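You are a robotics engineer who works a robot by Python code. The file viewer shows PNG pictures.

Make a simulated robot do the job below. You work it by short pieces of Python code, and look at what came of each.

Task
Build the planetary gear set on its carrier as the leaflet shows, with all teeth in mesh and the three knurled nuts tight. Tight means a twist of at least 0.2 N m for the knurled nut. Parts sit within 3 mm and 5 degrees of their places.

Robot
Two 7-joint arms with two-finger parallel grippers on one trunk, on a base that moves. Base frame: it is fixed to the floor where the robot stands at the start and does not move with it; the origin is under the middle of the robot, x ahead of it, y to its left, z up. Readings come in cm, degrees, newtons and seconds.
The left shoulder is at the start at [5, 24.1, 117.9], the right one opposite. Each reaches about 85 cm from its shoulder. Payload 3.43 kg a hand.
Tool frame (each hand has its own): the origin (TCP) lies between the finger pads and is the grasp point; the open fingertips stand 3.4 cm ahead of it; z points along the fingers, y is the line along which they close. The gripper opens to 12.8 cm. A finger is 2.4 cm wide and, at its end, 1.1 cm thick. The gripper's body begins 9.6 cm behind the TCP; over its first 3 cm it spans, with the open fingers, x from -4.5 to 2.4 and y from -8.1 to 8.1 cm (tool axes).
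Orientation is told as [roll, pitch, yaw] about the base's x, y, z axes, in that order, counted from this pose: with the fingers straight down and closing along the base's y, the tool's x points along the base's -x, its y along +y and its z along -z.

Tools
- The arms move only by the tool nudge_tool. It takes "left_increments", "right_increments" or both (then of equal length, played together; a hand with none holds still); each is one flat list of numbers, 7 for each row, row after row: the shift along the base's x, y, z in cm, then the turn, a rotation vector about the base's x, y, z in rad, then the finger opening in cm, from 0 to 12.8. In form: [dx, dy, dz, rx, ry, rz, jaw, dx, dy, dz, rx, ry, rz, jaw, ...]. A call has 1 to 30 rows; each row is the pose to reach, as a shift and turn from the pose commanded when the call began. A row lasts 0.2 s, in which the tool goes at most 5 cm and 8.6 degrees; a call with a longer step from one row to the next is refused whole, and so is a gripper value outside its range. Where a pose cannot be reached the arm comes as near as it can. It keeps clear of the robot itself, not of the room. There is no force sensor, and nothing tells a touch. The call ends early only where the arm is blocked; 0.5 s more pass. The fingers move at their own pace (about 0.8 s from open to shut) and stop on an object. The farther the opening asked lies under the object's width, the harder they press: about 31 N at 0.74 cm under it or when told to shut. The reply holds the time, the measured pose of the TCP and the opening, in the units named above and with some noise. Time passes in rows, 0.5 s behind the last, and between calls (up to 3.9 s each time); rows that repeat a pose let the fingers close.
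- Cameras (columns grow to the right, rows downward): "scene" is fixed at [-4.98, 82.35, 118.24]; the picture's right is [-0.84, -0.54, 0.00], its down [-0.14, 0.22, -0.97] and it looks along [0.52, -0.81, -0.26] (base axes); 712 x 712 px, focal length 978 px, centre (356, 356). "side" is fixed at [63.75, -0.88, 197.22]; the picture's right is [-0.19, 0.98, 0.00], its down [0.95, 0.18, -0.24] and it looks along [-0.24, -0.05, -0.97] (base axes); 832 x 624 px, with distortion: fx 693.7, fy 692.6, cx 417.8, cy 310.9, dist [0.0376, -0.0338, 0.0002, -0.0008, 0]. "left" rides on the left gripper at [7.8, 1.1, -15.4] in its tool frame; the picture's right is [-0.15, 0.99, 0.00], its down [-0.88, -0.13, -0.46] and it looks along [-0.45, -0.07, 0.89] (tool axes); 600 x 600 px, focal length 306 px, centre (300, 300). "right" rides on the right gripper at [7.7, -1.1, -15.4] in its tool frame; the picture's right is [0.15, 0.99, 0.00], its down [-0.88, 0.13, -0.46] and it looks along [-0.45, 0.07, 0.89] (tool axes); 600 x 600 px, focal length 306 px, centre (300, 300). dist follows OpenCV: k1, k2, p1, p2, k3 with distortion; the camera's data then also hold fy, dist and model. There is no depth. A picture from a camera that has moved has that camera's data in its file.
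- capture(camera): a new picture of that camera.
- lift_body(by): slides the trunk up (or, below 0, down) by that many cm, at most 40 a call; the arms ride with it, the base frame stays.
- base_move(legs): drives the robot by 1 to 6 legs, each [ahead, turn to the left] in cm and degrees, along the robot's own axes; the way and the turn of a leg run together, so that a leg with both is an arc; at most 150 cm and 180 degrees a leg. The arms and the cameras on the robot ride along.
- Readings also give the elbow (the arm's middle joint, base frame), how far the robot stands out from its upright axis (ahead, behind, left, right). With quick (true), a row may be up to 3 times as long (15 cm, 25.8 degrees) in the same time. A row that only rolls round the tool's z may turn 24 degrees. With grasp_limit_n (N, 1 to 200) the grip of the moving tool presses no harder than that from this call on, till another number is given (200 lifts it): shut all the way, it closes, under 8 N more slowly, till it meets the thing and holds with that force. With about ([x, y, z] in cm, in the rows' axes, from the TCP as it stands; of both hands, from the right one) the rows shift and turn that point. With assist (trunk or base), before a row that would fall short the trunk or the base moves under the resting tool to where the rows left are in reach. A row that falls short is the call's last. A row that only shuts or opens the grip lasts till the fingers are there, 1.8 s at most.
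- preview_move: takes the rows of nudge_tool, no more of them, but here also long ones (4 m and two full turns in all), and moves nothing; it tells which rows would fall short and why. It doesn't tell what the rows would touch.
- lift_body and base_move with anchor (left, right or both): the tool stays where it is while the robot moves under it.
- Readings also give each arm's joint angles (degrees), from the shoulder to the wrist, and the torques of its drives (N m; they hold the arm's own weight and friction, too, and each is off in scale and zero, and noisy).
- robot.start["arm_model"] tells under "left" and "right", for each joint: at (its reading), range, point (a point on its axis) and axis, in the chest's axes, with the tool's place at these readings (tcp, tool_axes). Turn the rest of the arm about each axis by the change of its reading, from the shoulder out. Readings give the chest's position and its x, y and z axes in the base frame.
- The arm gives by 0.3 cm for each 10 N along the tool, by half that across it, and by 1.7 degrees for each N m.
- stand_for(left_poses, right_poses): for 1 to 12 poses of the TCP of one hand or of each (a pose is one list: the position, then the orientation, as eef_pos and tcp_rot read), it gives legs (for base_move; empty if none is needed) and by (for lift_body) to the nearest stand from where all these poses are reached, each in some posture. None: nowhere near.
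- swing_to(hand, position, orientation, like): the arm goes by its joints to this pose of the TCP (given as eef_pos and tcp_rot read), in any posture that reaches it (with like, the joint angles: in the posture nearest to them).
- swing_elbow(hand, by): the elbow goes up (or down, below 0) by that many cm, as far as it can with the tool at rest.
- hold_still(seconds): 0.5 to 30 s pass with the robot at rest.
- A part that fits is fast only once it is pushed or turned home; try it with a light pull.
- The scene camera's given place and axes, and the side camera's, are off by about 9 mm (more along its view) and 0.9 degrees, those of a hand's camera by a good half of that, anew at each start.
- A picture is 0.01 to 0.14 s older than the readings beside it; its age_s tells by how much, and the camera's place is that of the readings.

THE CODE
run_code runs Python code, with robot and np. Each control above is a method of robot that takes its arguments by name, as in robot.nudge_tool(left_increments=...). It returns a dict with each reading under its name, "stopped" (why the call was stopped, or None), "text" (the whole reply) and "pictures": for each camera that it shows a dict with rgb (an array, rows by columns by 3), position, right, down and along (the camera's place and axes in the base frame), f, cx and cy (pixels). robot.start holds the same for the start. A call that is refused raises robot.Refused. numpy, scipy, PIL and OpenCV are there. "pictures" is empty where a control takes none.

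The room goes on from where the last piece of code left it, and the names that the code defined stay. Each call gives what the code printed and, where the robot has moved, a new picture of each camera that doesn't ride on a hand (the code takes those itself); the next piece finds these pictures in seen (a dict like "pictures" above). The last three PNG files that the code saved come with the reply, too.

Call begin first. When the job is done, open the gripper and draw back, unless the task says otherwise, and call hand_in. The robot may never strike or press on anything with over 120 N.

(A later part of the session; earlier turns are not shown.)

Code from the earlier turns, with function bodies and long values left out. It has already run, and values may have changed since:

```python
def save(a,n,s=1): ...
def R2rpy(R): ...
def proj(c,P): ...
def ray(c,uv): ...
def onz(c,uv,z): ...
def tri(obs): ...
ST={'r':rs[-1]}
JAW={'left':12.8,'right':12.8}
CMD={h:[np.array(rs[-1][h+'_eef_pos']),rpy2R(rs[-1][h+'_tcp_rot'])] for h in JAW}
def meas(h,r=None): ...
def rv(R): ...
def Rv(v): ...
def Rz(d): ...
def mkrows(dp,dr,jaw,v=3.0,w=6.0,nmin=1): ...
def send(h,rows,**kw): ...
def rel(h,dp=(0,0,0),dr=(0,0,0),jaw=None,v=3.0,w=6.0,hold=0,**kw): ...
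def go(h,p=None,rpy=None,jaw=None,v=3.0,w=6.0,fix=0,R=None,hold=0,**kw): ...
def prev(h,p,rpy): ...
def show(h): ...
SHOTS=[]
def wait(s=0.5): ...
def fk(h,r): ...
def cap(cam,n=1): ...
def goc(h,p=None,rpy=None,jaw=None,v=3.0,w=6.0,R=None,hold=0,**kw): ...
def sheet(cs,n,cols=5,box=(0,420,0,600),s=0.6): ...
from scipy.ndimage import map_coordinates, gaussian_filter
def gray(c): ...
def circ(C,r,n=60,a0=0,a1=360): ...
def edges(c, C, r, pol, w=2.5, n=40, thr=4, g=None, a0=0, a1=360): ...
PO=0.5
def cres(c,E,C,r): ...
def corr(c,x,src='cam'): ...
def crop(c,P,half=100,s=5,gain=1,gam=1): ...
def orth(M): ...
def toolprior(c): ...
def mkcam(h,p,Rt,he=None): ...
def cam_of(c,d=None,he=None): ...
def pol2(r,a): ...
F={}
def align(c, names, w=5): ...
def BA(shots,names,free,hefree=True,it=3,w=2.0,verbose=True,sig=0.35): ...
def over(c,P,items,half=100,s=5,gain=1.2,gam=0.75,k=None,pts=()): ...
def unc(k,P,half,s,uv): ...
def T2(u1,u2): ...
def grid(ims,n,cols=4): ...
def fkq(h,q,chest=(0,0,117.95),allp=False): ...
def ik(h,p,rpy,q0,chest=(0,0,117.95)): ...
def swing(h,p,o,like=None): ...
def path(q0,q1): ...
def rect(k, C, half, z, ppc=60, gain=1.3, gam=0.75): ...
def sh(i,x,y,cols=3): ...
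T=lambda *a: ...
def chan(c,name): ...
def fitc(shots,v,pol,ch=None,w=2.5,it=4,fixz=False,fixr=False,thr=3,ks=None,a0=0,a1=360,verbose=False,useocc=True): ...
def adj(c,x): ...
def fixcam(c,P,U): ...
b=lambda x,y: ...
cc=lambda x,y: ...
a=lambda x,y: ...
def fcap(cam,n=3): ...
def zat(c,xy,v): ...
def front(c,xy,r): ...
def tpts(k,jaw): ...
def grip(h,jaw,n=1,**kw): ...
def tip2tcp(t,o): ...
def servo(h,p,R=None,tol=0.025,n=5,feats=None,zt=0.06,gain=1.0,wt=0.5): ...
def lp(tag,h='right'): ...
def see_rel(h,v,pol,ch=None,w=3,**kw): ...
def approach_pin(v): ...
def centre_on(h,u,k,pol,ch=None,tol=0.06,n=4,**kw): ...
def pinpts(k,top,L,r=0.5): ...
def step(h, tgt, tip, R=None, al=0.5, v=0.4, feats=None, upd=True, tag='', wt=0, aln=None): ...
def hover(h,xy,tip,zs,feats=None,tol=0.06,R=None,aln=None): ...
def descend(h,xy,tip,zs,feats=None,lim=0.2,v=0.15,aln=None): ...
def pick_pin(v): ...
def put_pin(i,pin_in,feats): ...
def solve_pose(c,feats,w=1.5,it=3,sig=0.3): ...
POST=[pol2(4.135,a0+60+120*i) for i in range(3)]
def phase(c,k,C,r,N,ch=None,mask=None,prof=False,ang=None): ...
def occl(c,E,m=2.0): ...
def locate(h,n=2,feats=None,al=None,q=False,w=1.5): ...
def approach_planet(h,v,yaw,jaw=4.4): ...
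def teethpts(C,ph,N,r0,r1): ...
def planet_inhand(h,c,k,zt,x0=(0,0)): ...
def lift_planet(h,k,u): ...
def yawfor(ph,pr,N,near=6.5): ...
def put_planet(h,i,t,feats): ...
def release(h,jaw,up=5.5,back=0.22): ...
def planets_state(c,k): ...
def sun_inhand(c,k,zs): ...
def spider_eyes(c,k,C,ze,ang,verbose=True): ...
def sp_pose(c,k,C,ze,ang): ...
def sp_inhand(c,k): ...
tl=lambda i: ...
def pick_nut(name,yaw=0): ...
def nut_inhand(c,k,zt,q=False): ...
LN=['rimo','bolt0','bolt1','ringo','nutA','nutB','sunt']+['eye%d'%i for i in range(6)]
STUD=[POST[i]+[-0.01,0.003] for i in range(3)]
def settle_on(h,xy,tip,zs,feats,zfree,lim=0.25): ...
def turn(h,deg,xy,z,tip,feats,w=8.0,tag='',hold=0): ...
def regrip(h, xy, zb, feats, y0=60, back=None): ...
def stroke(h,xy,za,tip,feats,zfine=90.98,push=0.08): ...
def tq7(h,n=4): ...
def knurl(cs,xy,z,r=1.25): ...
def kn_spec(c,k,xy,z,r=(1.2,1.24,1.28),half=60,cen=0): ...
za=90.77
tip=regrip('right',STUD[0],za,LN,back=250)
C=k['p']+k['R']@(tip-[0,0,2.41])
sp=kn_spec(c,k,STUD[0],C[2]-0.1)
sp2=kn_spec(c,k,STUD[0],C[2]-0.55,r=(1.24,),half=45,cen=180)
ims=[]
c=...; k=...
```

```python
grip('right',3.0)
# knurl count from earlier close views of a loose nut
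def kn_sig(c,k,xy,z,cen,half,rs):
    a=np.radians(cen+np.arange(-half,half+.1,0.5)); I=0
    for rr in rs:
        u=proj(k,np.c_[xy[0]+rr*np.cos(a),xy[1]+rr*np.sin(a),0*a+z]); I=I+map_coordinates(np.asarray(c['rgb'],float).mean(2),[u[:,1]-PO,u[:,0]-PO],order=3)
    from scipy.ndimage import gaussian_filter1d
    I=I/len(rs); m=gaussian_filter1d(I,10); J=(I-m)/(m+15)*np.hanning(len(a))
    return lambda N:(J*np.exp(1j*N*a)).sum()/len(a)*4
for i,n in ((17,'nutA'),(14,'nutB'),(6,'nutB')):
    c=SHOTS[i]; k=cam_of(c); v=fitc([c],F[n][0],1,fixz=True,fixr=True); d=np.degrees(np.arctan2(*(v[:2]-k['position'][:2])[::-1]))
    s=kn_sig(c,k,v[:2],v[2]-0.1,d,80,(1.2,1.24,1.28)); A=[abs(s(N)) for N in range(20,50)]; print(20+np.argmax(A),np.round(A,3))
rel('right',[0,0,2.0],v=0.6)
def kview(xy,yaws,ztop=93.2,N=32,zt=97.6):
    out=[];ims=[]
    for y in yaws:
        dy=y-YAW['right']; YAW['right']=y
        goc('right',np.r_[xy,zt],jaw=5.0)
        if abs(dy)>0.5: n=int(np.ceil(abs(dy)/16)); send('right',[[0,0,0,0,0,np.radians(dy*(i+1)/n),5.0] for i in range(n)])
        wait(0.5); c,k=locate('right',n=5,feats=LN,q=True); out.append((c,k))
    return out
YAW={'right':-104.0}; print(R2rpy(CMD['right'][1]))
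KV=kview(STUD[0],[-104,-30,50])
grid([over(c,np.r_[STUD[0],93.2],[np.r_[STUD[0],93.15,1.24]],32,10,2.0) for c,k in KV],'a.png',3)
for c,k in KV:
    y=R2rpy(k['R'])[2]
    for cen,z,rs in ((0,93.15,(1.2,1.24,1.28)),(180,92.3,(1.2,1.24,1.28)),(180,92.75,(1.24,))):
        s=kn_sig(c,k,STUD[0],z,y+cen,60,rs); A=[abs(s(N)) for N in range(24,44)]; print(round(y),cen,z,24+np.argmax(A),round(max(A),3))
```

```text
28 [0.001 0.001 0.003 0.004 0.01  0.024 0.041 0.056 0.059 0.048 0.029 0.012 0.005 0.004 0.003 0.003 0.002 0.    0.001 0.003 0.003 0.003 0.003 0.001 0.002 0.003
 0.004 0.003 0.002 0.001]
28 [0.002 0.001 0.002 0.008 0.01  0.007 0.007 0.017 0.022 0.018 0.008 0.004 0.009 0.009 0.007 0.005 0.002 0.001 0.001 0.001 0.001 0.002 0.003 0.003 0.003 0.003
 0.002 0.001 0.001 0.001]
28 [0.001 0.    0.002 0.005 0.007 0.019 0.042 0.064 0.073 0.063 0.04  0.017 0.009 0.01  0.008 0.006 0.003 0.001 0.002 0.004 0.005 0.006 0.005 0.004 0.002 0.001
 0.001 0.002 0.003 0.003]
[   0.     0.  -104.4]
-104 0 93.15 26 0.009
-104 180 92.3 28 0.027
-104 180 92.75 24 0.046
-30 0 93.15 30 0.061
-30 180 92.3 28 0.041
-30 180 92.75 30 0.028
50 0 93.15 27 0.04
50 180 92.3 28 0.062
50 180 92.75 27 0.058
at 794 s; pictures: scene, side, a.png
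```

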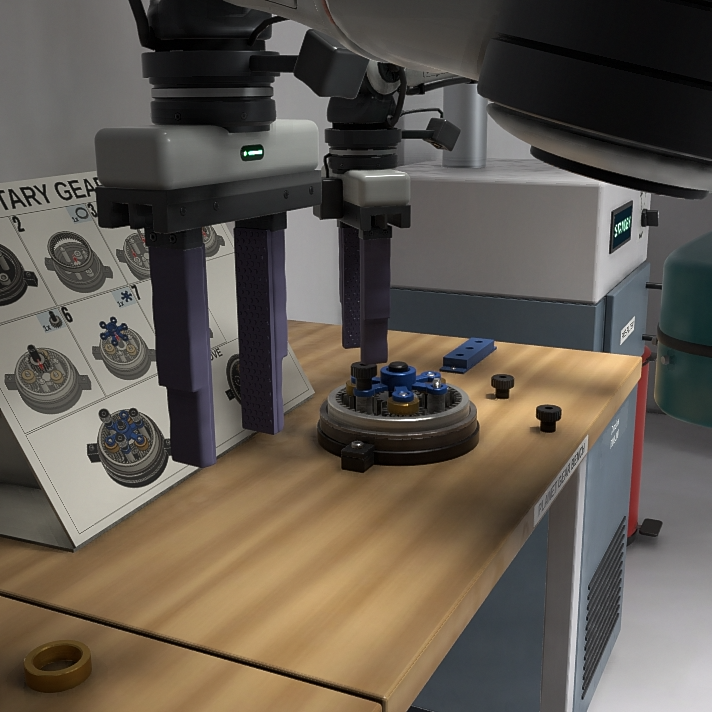

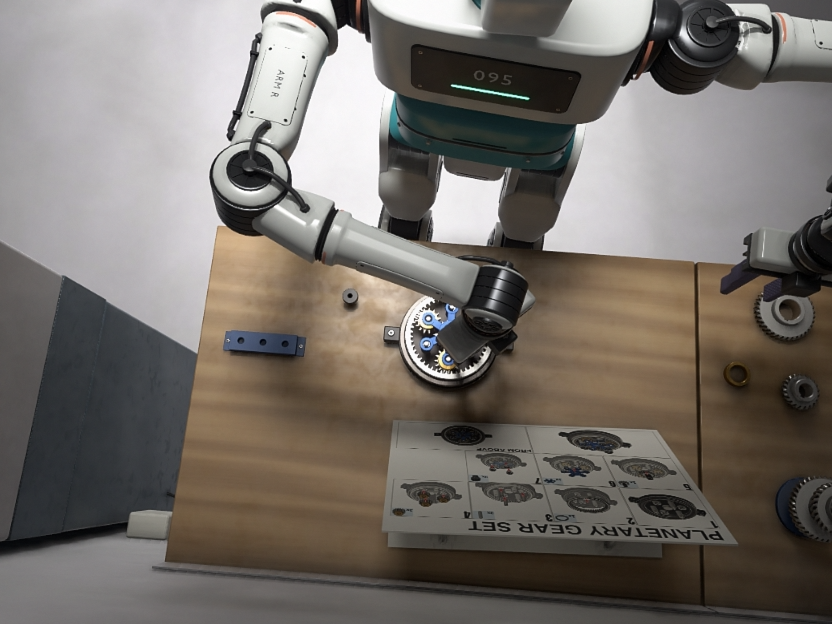

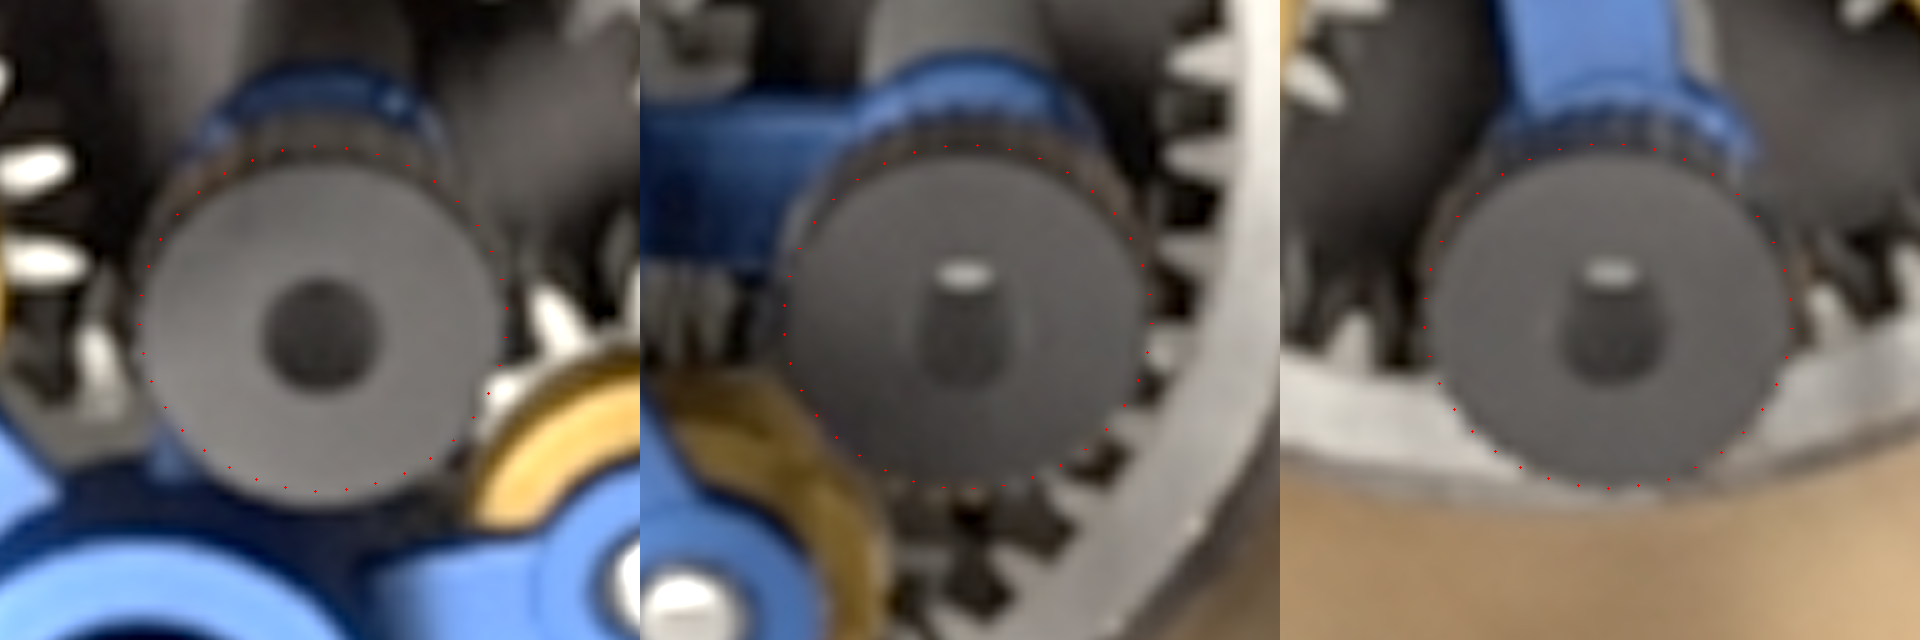

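```python
def setyaw(y,jaw):
    # unwrapped by joint 7
    cur=R2rpy(CMD['right'][1])[2]; q=ST['r']['right_joint angles'][6]; cur+=360*np.round((-100-q-cur)/360); dy=y-cur
    if abs(dy)>0.3: n=int(np.ceil(abs(dy)/16)); send('right',[[0,0,0,0,0,np.radians(dy*(i+1)/n),jaw] for i in range(n)])
def kphase(xy,y,n=2,show_=False):
    out=[]
    for j in range(n):
        goc('right',np.r_[xy,97.4+0.25*j],v=0.8); 
        if JAW['right']<4.9: grip('right',5.0)
        setyaw(y,5.0); wait(0.5); c,k=locate('right',n=5,feats=LN,q=True)
        a=kn_sig(c,k,xy,92.4,y+180,55,(1.2,1.24,1.28))(28); b=kn_sig(c,k,xy,93.28,y,55,(1.2,1.24,1.28))(28)
        out.append([np.degrees(np.angle(a))/28,abs(a),np.degrees(np.angle(b))/28,abs(b)])
    print('knurl',np.round(out,2).tolist()); return np.array(out)
def regrip_down(xy,y,zt=95.83):
    h='right'; tp=np.array([0,0,0.]); setyaw(y,JAW[h]); grip(h,3.05)
    c,k,e=step(h,np.r_[xy,97.0],tp,al=0.5,v=0.5,feats=LN,tag=' ',wt=0.5)
    c,k,e=step(h,np.r_[xy,zt+0.1],tp,al=0.35,v=0.3,feats=LN,tag=' ')
    for i in range(6):
        c,k,e=step(h,np.r_[xy,zt+0.1*(i%2)],tp,al=0.3,v=0.2,feats=LN,tag=' ')
        if np.linalg.norm(e[:2])<0.06 and k['p'][2]>zt-0.08: break
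    grip(h,0.5); wait(0.5); c,k=locate(h,n=1,feats=LN,q=True)
    tip=k['R'].T@(np.r_[xy,k['p'][2]-5]-k['p']); tip[1]=0.01; print('gripped',tip,k['p'],ST['r'][h+'_gripper_width'],ST['r'][h+'_joint torques'][6]); return tip,k['p'][2]-5
def letgo():
    grip('right',3.05); rel('right',[0,0,1.6],v=0.5)
kphase(STUD[0],50)
tip,z0=regrip_down(STUD[0],50)
for d in (3,3,4):
    c,k,act,er,tq=turn('right',-d,STUD[0],z0,tip,LN)
letgo(); kphase(STUD[0],50)
```

```text
knurl [[1.77, 0.06, 1.28, 0.02], [1.97, 0.07, 1.49, 0.03]]
  z 97.00 act [42.158  4.842 97.054] err [-0.137  0.098  0.054] rot [-0.152 -0.207 -0.027] n 239 tq [13.47, 1.07, 5.08, -0.68] w 3.0
  z 95.93 act [42.333  4.783 95.931] err [0.038 0.039 0.001] rot [-0.143 -0.17  -0.05 ] n 230 tq [13.39, 0.29, 5.01, -0.7] w 3.0
  z 95.83 act [42.337  4.786 95.835] err [0.043 0.042 0.005] rot [-0.14  -0.184 -0.05 ] n 235 tq [13.39, 0.71, 4.75, -0.39] w 3.0
gripped [0.062 0.01  5.   ] [42.334  4.793 95.825] 2.48 -0.09
 yaw 47 q7 -146.1 act [42.265  4.707 90.827] dz 0.00 rot [-0.013 -0.085  0.463] tq [-0.47, 0.14, 0.17] w 2.5 n 246
 yaw 44 q7 -143.2 act [42.241  4.694 90.823] dz -0.00 rot [-0.019 -0.012  0.513] tq [0.04, 0.01, 0.14] w 2.5 n 245
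 yaw 40 q7 -139.1 act [42.235  4.692 90.825] dz -0.00 rot [ 0.022 -0.022  0.452] tq [0.04, 0.02, 0.06] w 2.48 n 250
knurl [[1.05, 0.06, -1.13, 0.02], [0.98, 0.06, 1.44, 0.02]]
at 809 s; pictures: scene, side
```

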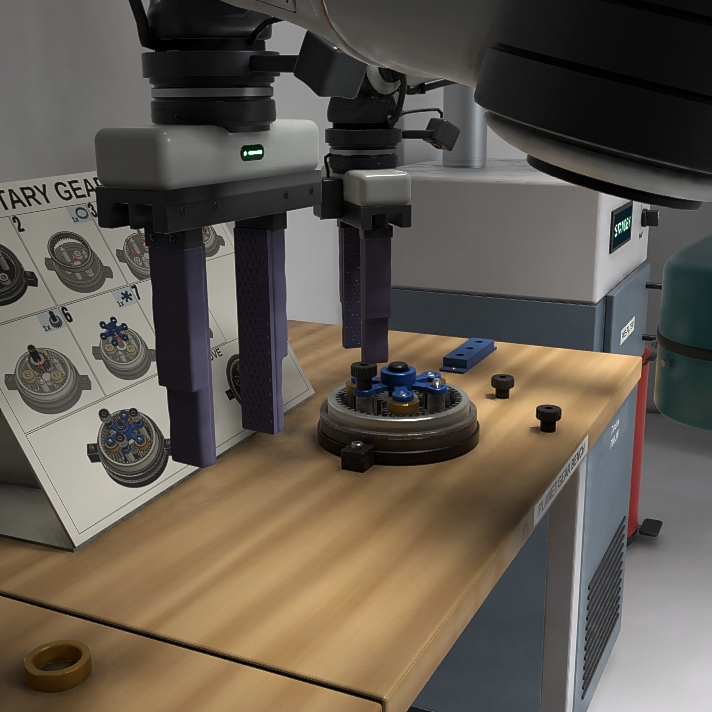

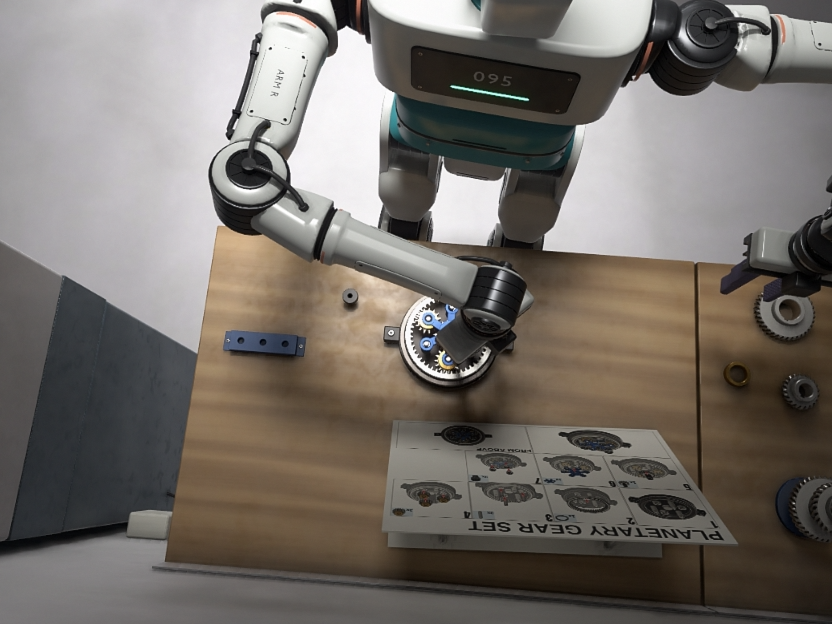

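```python
for j in range(2):
    tip,z0=regrip_down(STUD[0],50)
    for d in (16,8,8,8,24,24):
        c,k,act,er,tq=turn('right',-d,STUD[0],z0,tip,LN)
    letgo(); kphase(STUD[0],50)
```

```text
z 97.00 act [42.358  4.671 96.986] err [ 0.063 -0.074 -0.014] rot [ 0.061 -0.052 -0.032] n 234 tq [13.12, 0.77, 5.34, -0.53] w 3.11
  z 95.93 act [42.439  4.715 95.858] err [ 0.144 -0.029 -0.072] rot [ 0.01  -0.026 -0.027] n 231 tq [13.28, 0.67, 4.83, -0.69] w 3.11
  z 95.83 act [42.287  4.751 95.834] err [-0.008  0.007  0.004] rot [ 0.023 -0.05   0.005] n 235 tq [13.85, 1.18, 5.02, -0.49] w 3.11
gripped [0.016 0.01  5.   ] [42.306  4.754 95.849] 2.49 -0.08
 yaw 34 q7 -132.7 act [42.344  4.768 90.844] dz -0.01 rot [-0.19  -0.277  0.189] tq [0.72, -0.21, 0.04] w 2.45 n 250
 yaw 26 q7 -125.2 act [42.384  4.782 90.838] dz -0.01 rot [-0.109 -0.315  0.64 ] tq [0.83, -0.28, 0.15] w 2.45 n 246
 yaw 18 q7 -117.4 act [42.347  4.749 90.831] dz -0.02 rot [-0.129 -0.083  0.642] tq [0.93, 0.01, 0.23] w 2.45 n 252
 yaw 10 q7 -109.3 act [42.233  4.711 90.843] dz -0.01 rot [-0.277 -0.05   0.607] tq [0.65, -0.37, 0.19] w 2.49 n 249
 yaw -14 q7 -85.4 act [42.187  4.738 90.858] dz 0.01 rot [-0.127 -0.148  0.678] tq [-0.16, -0.2, 0.18] w 2.43 n 256
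 yaw -38 q7 -61.4 act [42.283  4.725 90.863] dz 0.01 rot [ 0.07  -0.089  0.248] tq [0.0, -0.03, 0.01] w 2.43 n 240
knurl [[4.0, 0.06, 2.55, 0.01], [3.57, 0.05, 4.0, 0.02]]
  z 97.00 act [42.228  4.627 97.029] err [-0.066 -0.117  0.029] rot [-0.172 -0.091 -0.098] n 233 tq [13.74, 0.93, 4.69, -0.67] w 3.04
  z 95.93 act [42.326  4.663 95.903] err [ 0.031 -0.081 -0.027] rot [-0.168 -0.058 -0.109] n 231 tq [13.36, 1.08, 5.13, -0.51] w 3.04
  z 95.83 act [42.344  4.793 95.809] err [ 0.049  0.049 -0.021] rot [-0.121 -0.082 -0.089] n 232 tq [13.3, 0.65, 4.87, -0.85] w 3.04
  z 95.93 act [42.263  4.745 95.888] err [-0.032  0.001 -0.042] rot [-0.148 -0.097 -0.096] n 232 tq [13.88, 1.38, 5.09, -0.4] w 3.04
gripped [-0.027  0.01   5.   ] [42.277  4.73  95.899] 2.43 -0.04
 yaw 34 q7 -133.1 act [42.279  4.722 90.901] dz 0.00 rot [-0.214 -0.137  0.654] tq [0.21, -0.05, 0.15] w 2.48 n 245
 yaw 26 q7 -125.2 act [42.26  4.73 90.9 ] dz 0.00 rot [0.141 0.107 0.391] tq [-0.4, 0.3, 0.04] w 2.45 n 247
 yaw 18 q7 -117.4 act [42.344  4.757 90.911] dz 0.01 rot [0.146 0.125 0.551] tq [0.14, 0.13, 0.1] w 2.44 n 255
 yaw 10 q7 -109.4 act [42.271  4.731 90.906] dz 0.01 rot [0.163 0.002 0.693] tq [-0.04, 0.03, 0.21] w 2.48 n 249
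 yaw -14 q7 -85.2 act [42.325  4.7   90.896] dz -0.00 rot [-0.164 -0.074  0.413] tq [0.36, -0.42, 0.15] w 2.47 n 251
 yaw -38 q7 -61.4 act [42.272  4.717 90.895] dz -0.00 rot [-0.068  0.247  0.216] tq [0.03, -0.16, 0.08] w 2.5 n 247
knurl [[-0.7, 0.05, -0.6, 0.03], [-0.37, 0.07, -0.67, 0.03]]
at 840 s; pictures: scene, side
```

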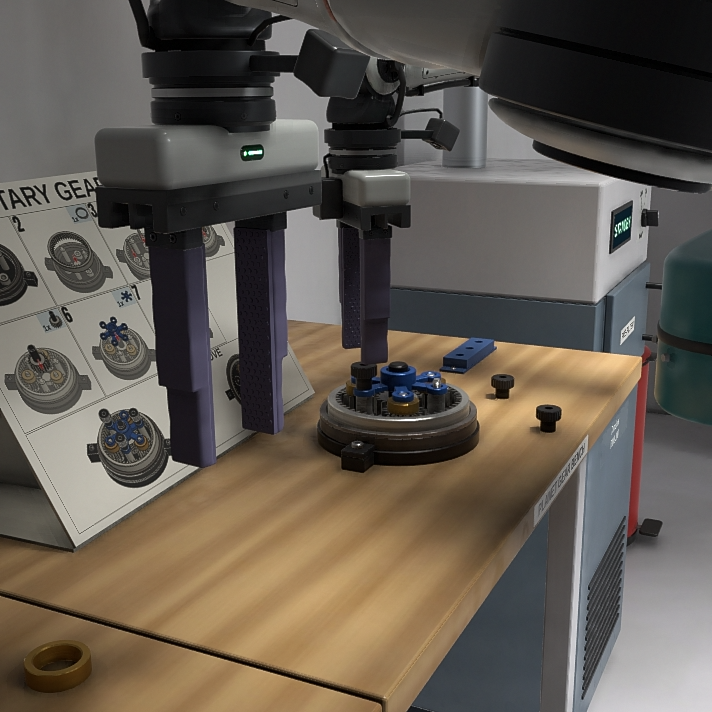

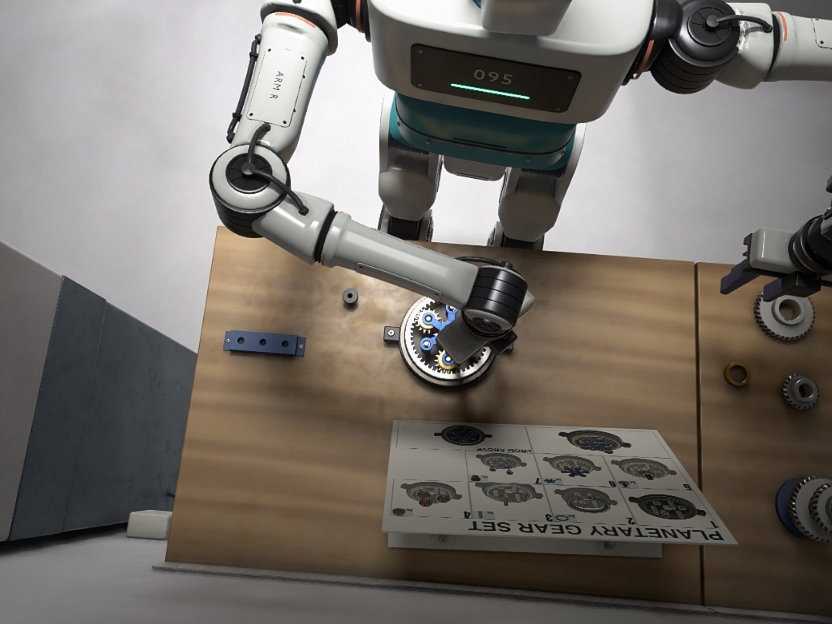

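```python
goc('right',np.r_[STUD[0],99.3],v=1); setyaw(0,JAW['right']); goc('right',[39,-10,99.3],v=2.5)
t,ims=pick_nut('nutB',0)
LN=['rimo','bolt0','bolt1','ringo','nutA','sunt']+['eye%d'%i for i in (0,2,3,4,5)]
goc('right',[41,-10,99.3],[0,0,30],v=2.5); goc('right',np.r_[POST[2],98.5],[0,0,52],v=2); wait(0.5); show('right')
c,k=locate('right',feats=LN); t2,im=nut_inhand(c,k,t[2])
tip=t+[0.045,-0.01,2.41]
c,k,e=hover('right',STUD[2],tip,[92.7,92.3,92.05,91.85],LN,tol=0.06)
c,k,e=settle_on('right',STUD[2],tip,[91.7,91.55,91.42,91.3,91.18,91.05],LN,91.6,lim=0.19)
cs=fcap('scene',4); C=k['p']+k['R']@t
grid(ims+[over(c,C,[np.r_[C,0.38]],40,7,1.6),over(cs,C-[0,0,2],[np.r_[C-[0,0,2.4],0.8],np.r_[POST[2],91.6,0.3]],28,10,1.5)],'a.png',2)
```

```text
hover [ 0.096  0.009 -4.343] [-0.011  0.077  0.   ]
down [ 0.023 -0.034 -2.673] [-0.024  0.025  0.   ] [ 36.82  -16.178  90.133]
w 2.48
nut in hand [-0.     0.024  2.673] 0.411009239896567
right [43.1, -2.28, 98.41] [-0.1, -0.1, 51.7] w 2.48 q [99.2, 16.7, -97.7, 96.1, -81.9, 84.1, -153.4] elb [34.88, -31.25, 124.57] chest [0.13, -0.1, 120.19]
loc [42.993 -2.249 98.354] [-0.123 -0.064 51.819] cmd [43.111 -2.375 98.5  ] n 216 med 0.19 d [-0.08   0.032 -0.051]
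nut in hand [0.002 0.015 2.673] 0.4111896498631456
 z 92.70 act [43.01  -2.191 92.563] err [-0.09   0.182 -0.137] rot [-0.084 -0.075  0.298] n 215 tq [13.33, 0.48, 5.09, -0.55] w 2.48
 z 92.30 act [43.143 -2.228 92.253] err [ 0.042  0.145 -0.047] rot [-0.077 -0.101  0.251] n 215 tq [14.1, 0.79, 5.14, -0.49] w 2.48
 z 92.05 act [43.144 -2.406 92.13 ] err [ 0.043 -0.034  0.08 ] rot [-0.081 -0.108  0.255] n 220 tq [13.61, 0.85, 5.06, -0.99] w 2.48
 z 91.85 act [43.101 -2.424 91.959] err [ 0.    -0.051  0.109] rot [-0.081 -0.087  0.255] n 216 tq [13.75, 0.01, 5.02, -0.5] w 2.48
 z 91.70 act [42.957 -2.376 91.814] err [-0.144 -0.003  0.114] rot [-0.058 -0.117  0.296] n 209 tq [13.13, 0.02, 5.05, -0.68] w 2.48
 z 91.55 act [43.062 -2.396 91.615] err [-0.038 -0.024  0.065] rot [-0.079 -0.084  0.268] n 217 tq [13.23, 0.1, 5.06, -0.16] w 2.48
 z 91.42 act [43.098 -2.465 91.58 ] err [-0.002 -0.092  0.16 ] rot [-0.097 -0.111  0.279] n 212 tq [13.26, 1.28, 5.36, -0.71] w 2.48
 z 91.30 act [43.069 -2.368 91.415] err [-0.032  0.005  0.115] rot [-0.158 -0.124  0.287] n 216 tq [13.19, 0.81, 4.83, -0.22] w 2.46
 z 91.18 act [43.072 -2.369 91.421] err [-0.029  0.003  0.241] rot [-0.093 -0.141  0.276] n 219 tq [12.18, -0.3, 4.57, -0.64] w 2.45
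blocked
at 863 s; pictures: scene, side, a.png
```

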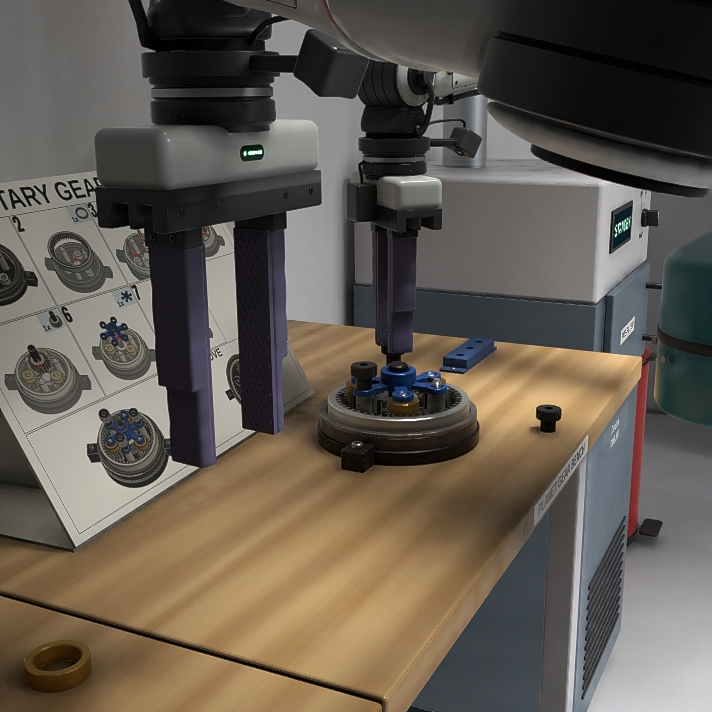

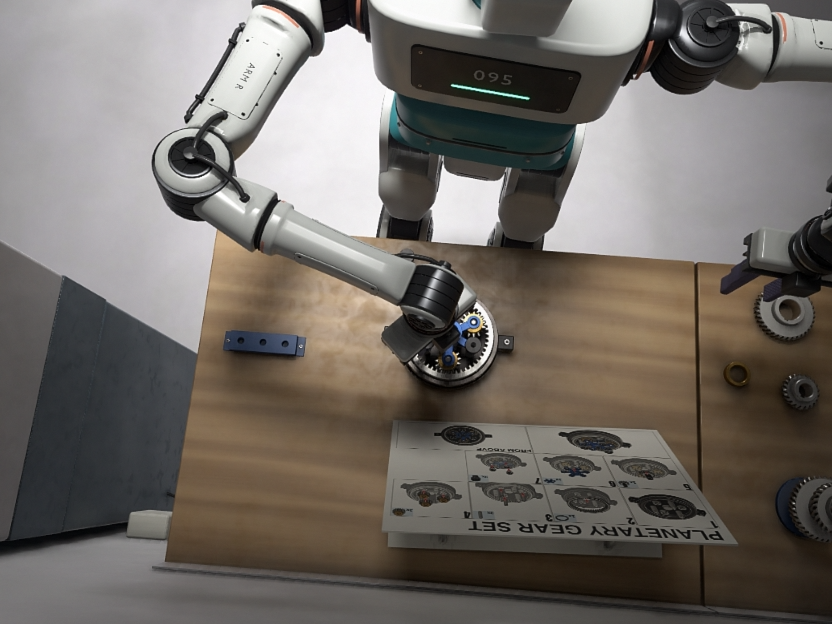

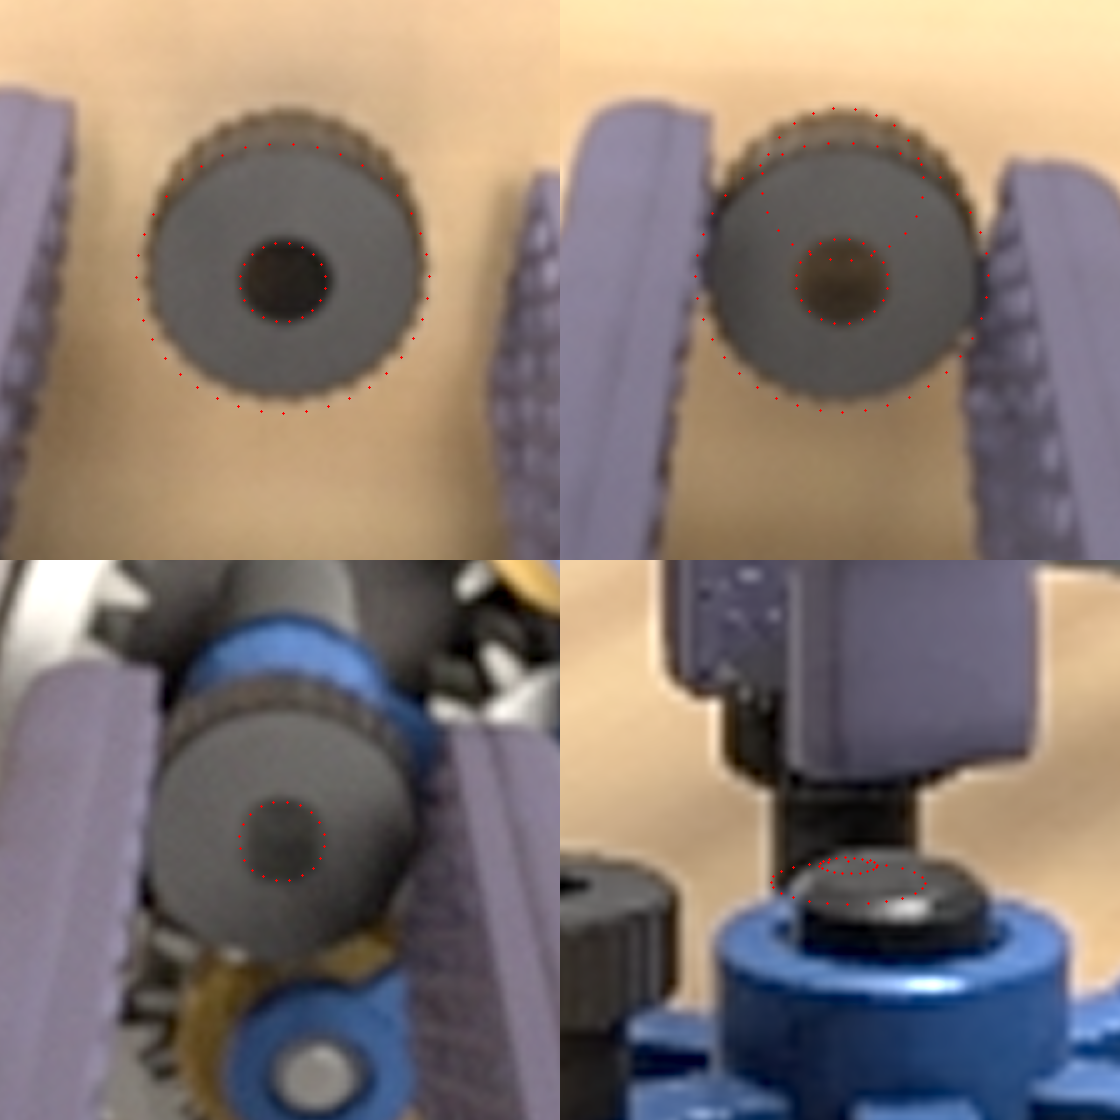

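```python
def stroke(h,xy,za,tip,feats,push=0.05,d=40,qmax=128):
    while ST['r'][h+'_joint angles'][6]<qmax:
        c,k,act,er,tq=turn(h,-d,xy,za-push-0.16*d/360,tip,feats); za=act[2]
        if tq>0.1 or er[2]>0.65 or ST['r']['stopped']: return za,True
    return za,False
def screw(i,za,tip):
    z0=za; za,hit=stroke('right',STUD[i],za,tip,LN,push=0.15); print('stroke',z0,za,hit)
    assert z0-za>0.08 and not hit
    for j in range(6):
        tip=regrip('right',STUD[i],za,LN); z0=za
        za,hit=stroke('right',STUD[i],za,tip,LN); print('stroke',z0,za,hit)
        if hit: break
    return za,tip,hit
za,tip,hit=screw(2,91.42,tip); show('right')
cs=fcap('scene',4); save(over(cs,np.r_[POST[2],91.8],[],35,10,1.5),'a.png')
```

```text
yaw 12 q7 -114.1 act [43.055 -2.363 91.41 ] dz 0.16 rot [-0.035 -0.108  0.32 ] tq [-0.24, 0.24, 0.0] w 2.45 n 190
 yaw -28 q7 -74.2 act [43.035 -2.335 91.407] dz 0.16 rot [ 0.101 -0.081  0.113] tq [0.13, 0.53, -0.03] w 2.45 n 230
 yaw -68 q7 -34.7 act [43.056 -2.301 91.386] dz 0.15 rot [0.394 0.212 0.145] tq [-0.34, 0.67, -0.05] w 2.47 n 206
 yaw -108 q7 5.0 act [43.091 -2.316 91.36 ] dz 0.14 rot [ 0.246 -0.151  0.109] tq [0.09, 0.54, -0.07] w 2.47 n 217
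 yaw -148 q7 44.5 act [43.098 -2.339 91.367] dz 0.17 rot [ 0.217 -0.064 -0.049] tq [-0.01, 0.48, -0.04] w 2.47 n 184
 yaw 172 q7 83.4 act [43.09  -2.346 91.298] dz 0.10 rot [0.489 0.232 0.057] tq [-0.33, 1.04, -0.01] w 2.47 n 150
 yaw 132 q7 122.3 act [43.094 -2.361 91.318] dz 0.19 rot [ 0.059 -0.097  0.101] tq [-0.4, 0.29, -0.02] w 2.47 n 128
 yaw 92 q7 160.4 act [43.07  -2.351 91.282] dz 0.13 rot [0.289 0.136 0.103] tq [-0.35, 0.39, -0.03] w 2.47 n 142
stroke 91.42 91.28243433718984 False
  centre z 91.28 act [43.087 -2.519 91.242] err [-0.013 -0.147 -0.04 ] rot [-0.114 -0.087 -0.027] n 206 tq [13.54, 0.02, 5.34, -0.61] w 2.96
  centre z 91.38 act [43.127 -2.373 91.391] err [ 0.027 -0.001  0.008] rot [-0.103 -0.079 -0.035] n 212 tq [13.76, 0.24, 5.19, -0.94] w 2.96
regrip tip [0.03  0.01  5.182] w 2.5 tq -0.1
 yaw 11 q7 -113.0 act [43.065 -2.37  91.278] dz 0.06 rot [-0.017  0.055  0.178] tq [-0.42, 0.5, 0.0] w 2.5 n 187
 yaw -29 q7 -73.3 act [43.05  -2.35  91.264] dz 0.05 rot [0.068 0.09  0.174] tq [-0.51, 0.31, -0.02] w 2.5 n 227
 yaw -69 q7 -33.1 act [43.068 -2.321 91.249] dz 0.05 rot [ 0.363 -0.123  0.095] tq [0.16, 1.02, -0.05] w 2.5 n 205
 yaw -109 q7 5.9 act [43.086 -2.317 91.233] dz 0.05 rot [0.278 0.029 0.204] tq [-0.45, 0.3, -0.04] w 2.5 n 215
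 yaw -149 q7 45.9 act [43.107 -2.332 91.239] dz 0.07 rot [ 0.235 -0.163 -0.063] tq [0.23, 0.37, -0.05] w 2.5 n 178
 yaw 171 q7 85.0 act [43.101 -2.353 91.194] dz 0.02 rot [ 0.007 -0.079 -0.056] tq [0.05, 0.21, -0.06] w 2.5 n 153
 yaw 131 q7 123.7 act [43.071 -2.348 91.186] dz 0.06 rot [0.346 0.122 0.036] tq [-0.5, 0.16, 0.01] w 2.5 n 128
 yaw 91 q7 162.4 act [43.072 -2.352 91.155] dz 0.04 rot [ 0.103 -0.059 -0.165] tq [-0.15, -0.02, -0.05] w 2.5 n 144
stroke 91.28243433718984 91.15469230334254 False
  centre z 91.15 act [43.097 -2.368 91.204] err [-0.004  0.004  0.049] rot [-0.042 -0.015 -0.125] n 211 tq [13.9, 0.11, 4.9, -0.52] w 2.99
regrip tip [0.002 0.01  5.109] w 2.5 tq -0.09
 yaw 11 q7 -113.2 act [43.068 -2.361 91.153] dz 0.07 rot [-0.028  0.12   0.145] tq [-0.41, 0.33, -0.01] w 2.5 n 185
 yaw -29 q7 -73.7 act [43.042 -2.352 91.148] dz 0.06 rot [0.133 0.22  0.204] tq [-0.37, 0.29, -0.01] w 2.5 n 229
 yaw -69 q7 -34.0 act [43.06  -2.323 91.132] dz 0.05 rot [0.291 0.218 0.006] tq [-0.59, 0.19, -0.01] w 2.5 n 208
 yaw -109 q7 6.2 act [43.085 -2.321 91.11 ] dz 0.05 rot [ 0.319 -0.03  -0.273] tq [-0.33, 0.5, -0.05] w 2.5 n 216
 yaw -149 q7 45.3 act [43.099 -2.332 91.117] dz 0.07 rot [ 0.192 -0.16   0.168] tq [-0.54, 0.24, 0.0] w 2.5 n 173
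 yaw 171 q7 84.8 act [43.093 -2.345 91.07 ] dz 0.02 rot [ 0.18  -0.024 -0.053] tq [-0.11, -0.11, 0.01] w 2.5 n 153
 yaw 131 q7 123.6 act [43.091 -2.345 91.077] dz 0.08 rot [ 0.063 -0.135  0.18 ] tq [0.02, 0.0, -0.04] w 2.5 n 132
 yaw 91 q7 162.3 act [43.073 -2.337 91.037] dz 0.03 rot [ 0.169 -0.155  0.028] tq [0.18, 0.31, -0.04] w 2.5 n 139
stroke 91.15469230334254 91.03725436669505 False
  centre z 91.04 act [43.085 -2.387 91.023] err [-0.016 -0.015 -0.015] rot [ 0.158 -0.056 -0.141] n 213 tq [13.83, 0.07, 5.19, -0.26] w 2.98
regrip tip [-0.02   0.01   5.056] w 2.47 tq -0.06
 yaw 11 q7 -112.9 act [43.062 -2.363 91.022] dz 0.05 rot [ 0.102 -0.084  0.002] tq [0.03, 0.04, -0.06] w 2.47 n 183
 yaw -29 q7 -73.3 act [43.053 -2.353 91.026] dz 0.07 rot [ 0.078 -0.109  0.225] tq [-0.32, 0.33, -0.02] w 2.47 n 226
 yaw -69 q7 -33.6 act [43.064 -2.322 91.016] dz 0.06 rot [ 0.306 -0.055  0.095] tq [-0.59, 0.43, -0.02] w 2.47 n 209
 yaw -109 q7 6.0 act [43.085 -2.32  90.999] dz 0.05 rot [ 0.221 -0.049  0.047] tq [-0.4, 0.25, -0.01] w 2.47 n 211
 yaw -149 q7 45.6 act [43.088 -2.335 90.995] dz 0.06 rot [ 0.052  0.116 -0.175] tq [-0.42, 0.25, -0.06] w 2.47 n 172
 yaw 171 q7 84.8 act [43.119 -2.35  90.975] dz 0.05 rot [ 0.163  0.004 -0.018] tq [-0.04, -0.03, -0.01] w 2.47 n 145
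 yaw 131 q7 124.4 act [43.1   -2.363 90.96 ] dz 0.05 rot [ 0.207 -0.109 -0.243] tq [-0.08, 0.58, -0.05] w 2.47 n 123
 yaw 91 q7 162.4 act [43.074 -2.356 90.917] dz 0.02 rot [ 0.054 -0.02  -0.118] tq [-0.05, 0.07, -0.03] w 2.47 n 136
stroke 91.03725436669505 90.91715523641345 False
  centre z 90.92 act [43.093 -2.363 90.917] err [-0.008  0.009  0.   ] rot [-0.054  0.157 -0.016] n 203 tq [14.02, 0.26, 5.11, -0.17] w 2.97
regrip tip [0.01  0.01  5.067] w 2.48 tq -0.09
 yaw 12 q7 -114.1 act [43.059 -2.358 90.905] dz 0.06 rot [ 0.084  0.386 -0.087] tq [-0.62, 0.01, -0.03] w 2.48 n 178
 yaw -28 q7 -74.0 act [43.057 -2.357 90.91 ] dz 0.07 rot [0.097 0.084 0.114] tq [-0.44, 0.39, -0.03] w 2.48 n 227
 yaw -68 q7 -34.3 act [43.069 -2.331 90.891] dz 0.05 rot [0.266 0.066 0.126] tq [-0.53, 0.28, -0.02] w 2.48 n 210
 yaw -108 q7 5.0 act [43.078 -2.329 90.863] dz 0.04 rot [0.3   0.065 0.339] tq [-0.36, 0.23, -0.03] w 2.48 n 217
 yaw -148 q7 44.8 act [43.089 -2.34  90.881] dz 0.09 rot [ 0.112 -0.146  0.278] tq [-0.49, 0.31, 0.1] w 2.48 n 172
 yaw 172 q7 83.8 act [43.061 -2.337 90.798] dz -0.01 rot [0.211 0.164 0.457] tq [0.29, 0.12, 0.11] w 2.48 n 148
stroke 90.91715523641345 90.79804950044851 True
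right [43.02, -2.32, 95.83] [-0.2, -0.2, 172.3] w 2.48 q [106.8, 14.0, -111.6, 95.7, -74.5, 71.6, 83.8] elb [34.39, -29.67, 128.55] chest [-0.04, 0.01, 120.15]
at 948 s; pictures: scene, side, a.png
```

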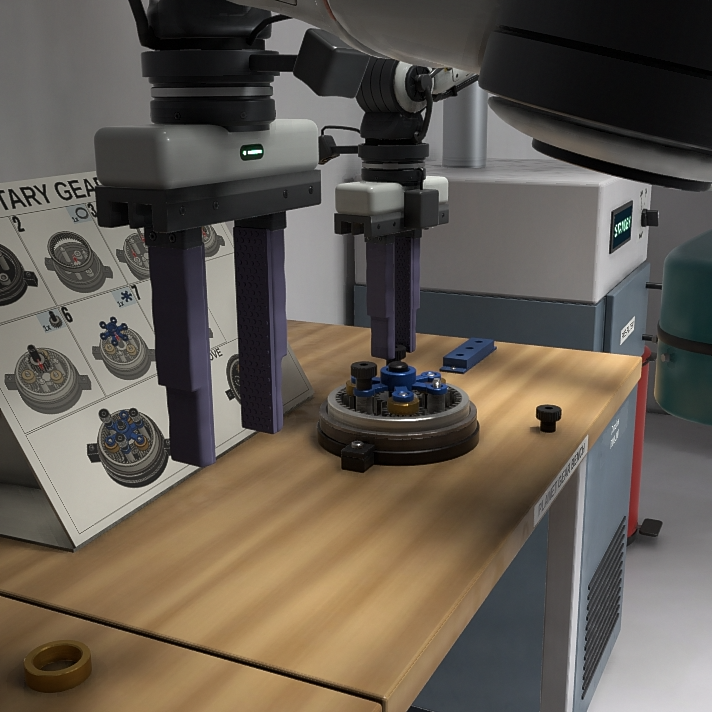

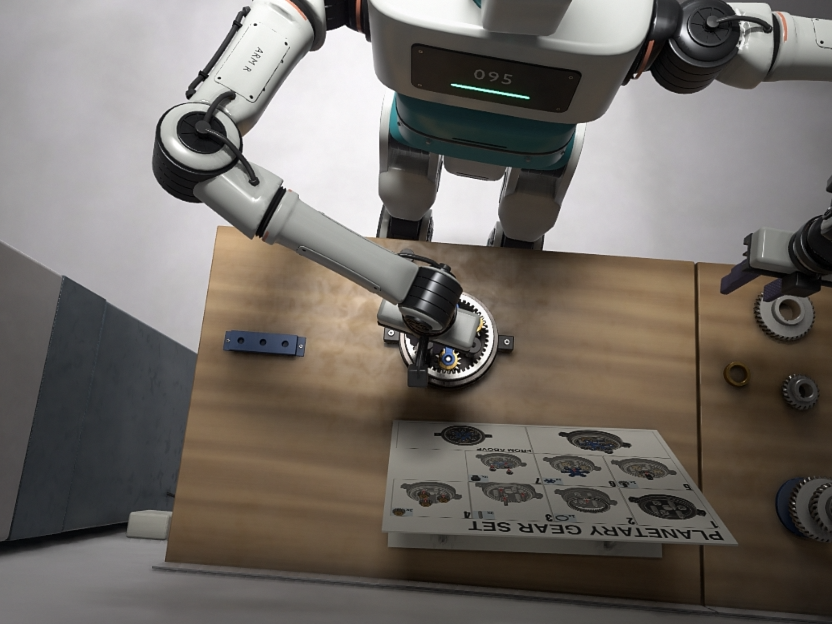

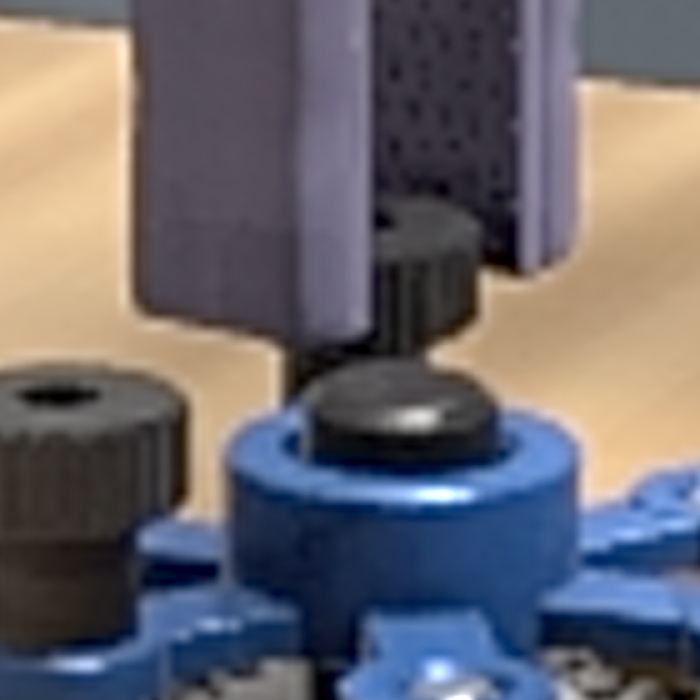

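```python
LN=['rimo','bolt0','bolt1','ringo','nutA','sunt']+['eye%d'%i for i in (0,2,3,4)]
for d in (8,8,8,8,16,16):
    c,k,act,er,tq=turn('right',-d,STUD[2],90.82,tip,LN)
letgo(); kphase(STUD[2],-70)
def twist_round(i,yv,seq=(16,8,8,8,24,24),y0=30):
    tip,z0=regrip_down(STUD[i],y0); T=[]
    for d in seq:
        c,k,act,er,tq=turn('right',-d,STUD[i],z0,tip,LN); T.append(tq)
    letgo(); return kphase(STUD[i],yv),T
for j in range(3): twist_round(2,-70)
```

```text
yaw 164 q7 92.1 act [43.064 -2.346 90.802] dz -0.02 rot [-0.124 -0.147  0.355] tq [0.17, 0.03, 0.13] w 2.45 n 136
 yaw 156 q7 99.8 act [43.076 -2.343 90.809] dz -0.01 rot [ 0.031 -0.049  0.413] tq [-0.13, 0.31, 0.19] w 2.46 n 135
 yaw 148 q7 107.1 act [43.131 -2.363 90.837] dz 0.02 rot [0.183 0.07  0.761] tq [-0.06, 0.24, 0.17] w 2.51 n 136
 yaw 140 q7 115.3 act [43.151 -2.391 90.83 ] dz 0.01 rot [0.231 0.041 0.513] tq [0.14, -0.04, 0.1] w 2.51 n 130
 yaw 124 q7 131.3 act [43.147 -2.435 90.82 ] dz 0.00 rot [ 0.029 -0.159  0.22 ] tq [0.29, -0.26, 0.1] w 2.44 n 128
 yaw 108 q7 146.1 act [43.106 -2.404 90.807] dz -0.01 rot [ 0.113 -0.096  0.692] tq [-0.17, 0.15, 0.1] w 2.48 n 129
knurl [[-4.3, 0.02, -5.67, 0.03], [-4.77, 0.04, -4.94, 0.05]]
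  z 97.00 act [43.04  -2.422 96.95 ] err [-0.06 -0.05 -0.05] rot [-0.017  0.194  0.101] n 200 tq [14.07, 0.94, 5.11, -0.26] w 3.01
  z 95.93 act [43.151 -2.322 95.838] err [ 0.05   0.05  -0.092] rot [0.02  0.158 0.08 ] n 184 tq [13.57, 1.02, 5.15, 0.01] w 3.01
  z 95.83 act [43.138 -2.322 95.857] err [0.038 0.05  0.027] rot [-0.002  0.167  0.088] n 190 tq [13.94, 1.06, 5.22, -0.34] w 3.01
  z 95.93 act [43.138 -2.326 95.864] err [ 0.038  0.046 -0.066] rot [0.001 0.163 0.084] n 188 tq [13.64, 0.75, 5.13, -0.52] w 3.01
gripped [0.049 0.01  5.   ] [43.146 -2.326 95.951] 2.48 -0.11
 yaw 14 q7 -116.5 act [43.041 -2.362 90.975] dz 0.02 rot [0.046 0.27  0.726] tq [0.05, 0.04, 0.21] w 2.46 n 177
 yaw 6 q7 -108.4 act [43.035 -2.367 91.01 ] dz 0.06 rot [-0.01   0.122  0.698] tq [-0.53, 0.26, 0.15] w 2.47 n 188
 yaw -2 q7 -100.5 act [43.079 -2.355 91.024] dz 0.07 rot [0.278 0.22  0.577] tq [-0.23, 0.34, 0.14] w 2.5 n 181
 yaw -10 q7 -92.4 act [43.155 -2.367 91.057] dz 0.11 rot [0.2   0.111 0.433] tq [-0.5, 0.46, 0.09] w 2.51 n 202
 yaw -34 q7 -68.6 act [43.226 -2.454 91.088] dz 0.14 rot [ 0.167 -0.126  0.54 ] tq [0.17, 0.33, 0.1] w 2.5 n 233
 yaw -58 q7 -44.6 act [43.102 -2.398 91.08 ] dz 0.13 rot [ 0.291 -0.147  0.827] tq [0.7, 0.35, 0.19] w 2.47 n 213
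knurl [[-1.95, 0.02, -1.93, 0.03], [-1.68, 0.03, -1.71, 0.05]]
  z 97.00 act [43.104 -2.408 97.037] err [ 0.004 -0.036  0.037] rot [-0.012  0.164  0.268] n 195 tq [13.31, 0.4, 5.11, -0.34] w 3.05
  z 95.93 act [43.24  -2.44  95.983] err [ 0.139 -0.067  0.053] rot [-0.023  0.156  0.28 ] n 185 tq [13.36, 1.01, 4.99, -0.52] w 3.05
  z 95.83 act [43.189 -2.369 95.872] err [0.089 0.003 0.042] rot [0.026 0.145 0.284] n 191 tq [13.5, -0.18, 5.06, -0.29] w 3.05
  z 95.93 act [43.095 -2.406 95.964] err [-0.005 -0.034  0.034] rot [-0.007  0.125  0.327] n 193 tq [13.63, 0.97, 5.4, 0.07] w 3.05
gripped [-0.043  0.01   5.   ] [43.06  -2.372 95.981] 2.46 -0.06
 yaw 14 q7 -115.8 act [43.042 -2.365 90.994] dz 0.01 rot [0.06  0.159 0.186] tq [-0.03, 0.05, 0.06] w 2.47 n 176
 yaw 6 q7 -108.3 act [43.052 -2.362 91.018] dz 0.04 rot [0.075 0.101 0.666] tq [-0.06, -0.02, 0.11] w 2.47 n 190
 yaw -2 q7 -100.1 act [43.019 -2.367 91.014] dz 0.03 rot [-0.056 -0.049  0.618] tq [0.35, -0.33, 0.18] w 2.47 n 189
 yaw -10 q7 -91.8 act [42.918 -2.336 91.012] dz 0.03 rot [-0.082 -0.038  0.512] tq [-0.04, 0.0, 0.06] w 2.49 n 218
 yaw -34 q7 -68.0 act [42.989 -2.298 91.032] dz 0.05 rot [ 0.37  -0.131  0.535] tq [0.19, 0.57, 0.13] w 2.51 n 226
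 yaw -58 q7 -43.9 act [43.032 -2.293 91.029] dz 0.05 rot [ 0.17  -0.306  0.552] tq [0.68, 0.47, 0.18] w 2.46 n 216
knurl [[-5.53, 0.03, -4.56, 0.04], [-4.64, 0.02, -4.58, 0.04]]
  z 97.00 act [43.084 -2.47  96.957] err [-0.017 -0.098 -0.043] rot [ 0.061 -0.062  0.264] n 196 tq [13.23, 0.55, 5.29, -0.29] w 3.07
  z 95.93 act [43.092 -2.453 95.975] err [-0.008 -0.08   0.045] rot [ 0.06  -0.014  0.249] n 191 tq [13.21, 0.94, 5.14, -0.05] w 3.07
  z 95.83 act [43.035 -2.371 95.874] err [-0.066  0.002  0.044] rot [ 0.091 -0.035  0.257] n 194 tq [13.25, 0.01, 5.23, -0.24] w 3.07
  z 95.93 act [43.127 -2.317 95.948] err [0.026 0.055 0.018] rot [ 0.075 -0.014  0.245] n 187 tq [13.72, 0.27, 5.26, -0.14] w 3.07
  z 95.83 act [43.135 -2.316 95.888] err [0.034 0.056 0.058] rot [ 0.045 -0.058  0.197] n 192 tq [13.04, -0.33, 5.14, -0.25] w 3.07
  z 95.93 act [43.132 -2.301 95.969] err [0.032 0.071 0.039] rot [ 0.062 -0.024  0.271] n 195 tq [13.67, 0.93, 5.37, -0.7] w 3.07
  z 95.83 act [43.137 -2.312 95.878] err [0.036 0.06  0.048] rot [ 0.072 -0.025  0.197] n 186 tq [12.86, 0.02, 4.95, -0.32] w 3.07
  z 95.93 act [43.132 -2.308 95.96 ] err [0.032 0.065 0.03 ] rot [ 0.117 -0.008  0.228] n 184 tq [13.8, 0.44, 5.17, -0.45] w 3.07
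gripped [0.068 0.01  5.   ] [43.15  -2.327 95.958] 2.46 -0.09
 yaw 14 q7 -115.9 act [43.08  -2.362 90.992] dz 0.03 rot [-0.059 -0.157  0.459] tq [0.05, -0.1, 0.07] w 2.47 n 184
 yaw 6 q7 -107.7 act [42.976 -2.379 91.007] dz 0.05 rot [-0.075 -0.135  0.36 ] tq [-0.31, 0.33, 0.02] w 2.45 n 190
 yaw -2 q7 -100.1 act [42.967 -2.358 91.006] dz 0.05 rot [ 0.111 -0.035  0.575] tq [-0.4, 0.33, 0.17] w 2.45 n 188
 yaw -10 q7 -92.5 act [42.965 -2.339 91.032] dz 0.07 rot [0.199 0.058 0.896] tq [-0.08, 0.41, 0.16] w 2.52 n 211
 yaw -34 q7 -68.5 act [43.057 -2.354 91.041] dz 0.08 rot [ 0.139 -0.001  0.752] tq [0.16, 0.53, 0.24] w 2.48 n 228
 yaw -58 q7 -43.9 act [43.084 -2.366 91.034] dz 0.08 rot [ 0.127 -0.291  0.282] tq [0.55, 0.22, 0.11] w 2.41 n 213
knurl [[5.15, 0.05, 5.25, 0.05], [4.55, 0.03, 5.65, 0.04]]
at 1014 s; pictures: scene, side
```

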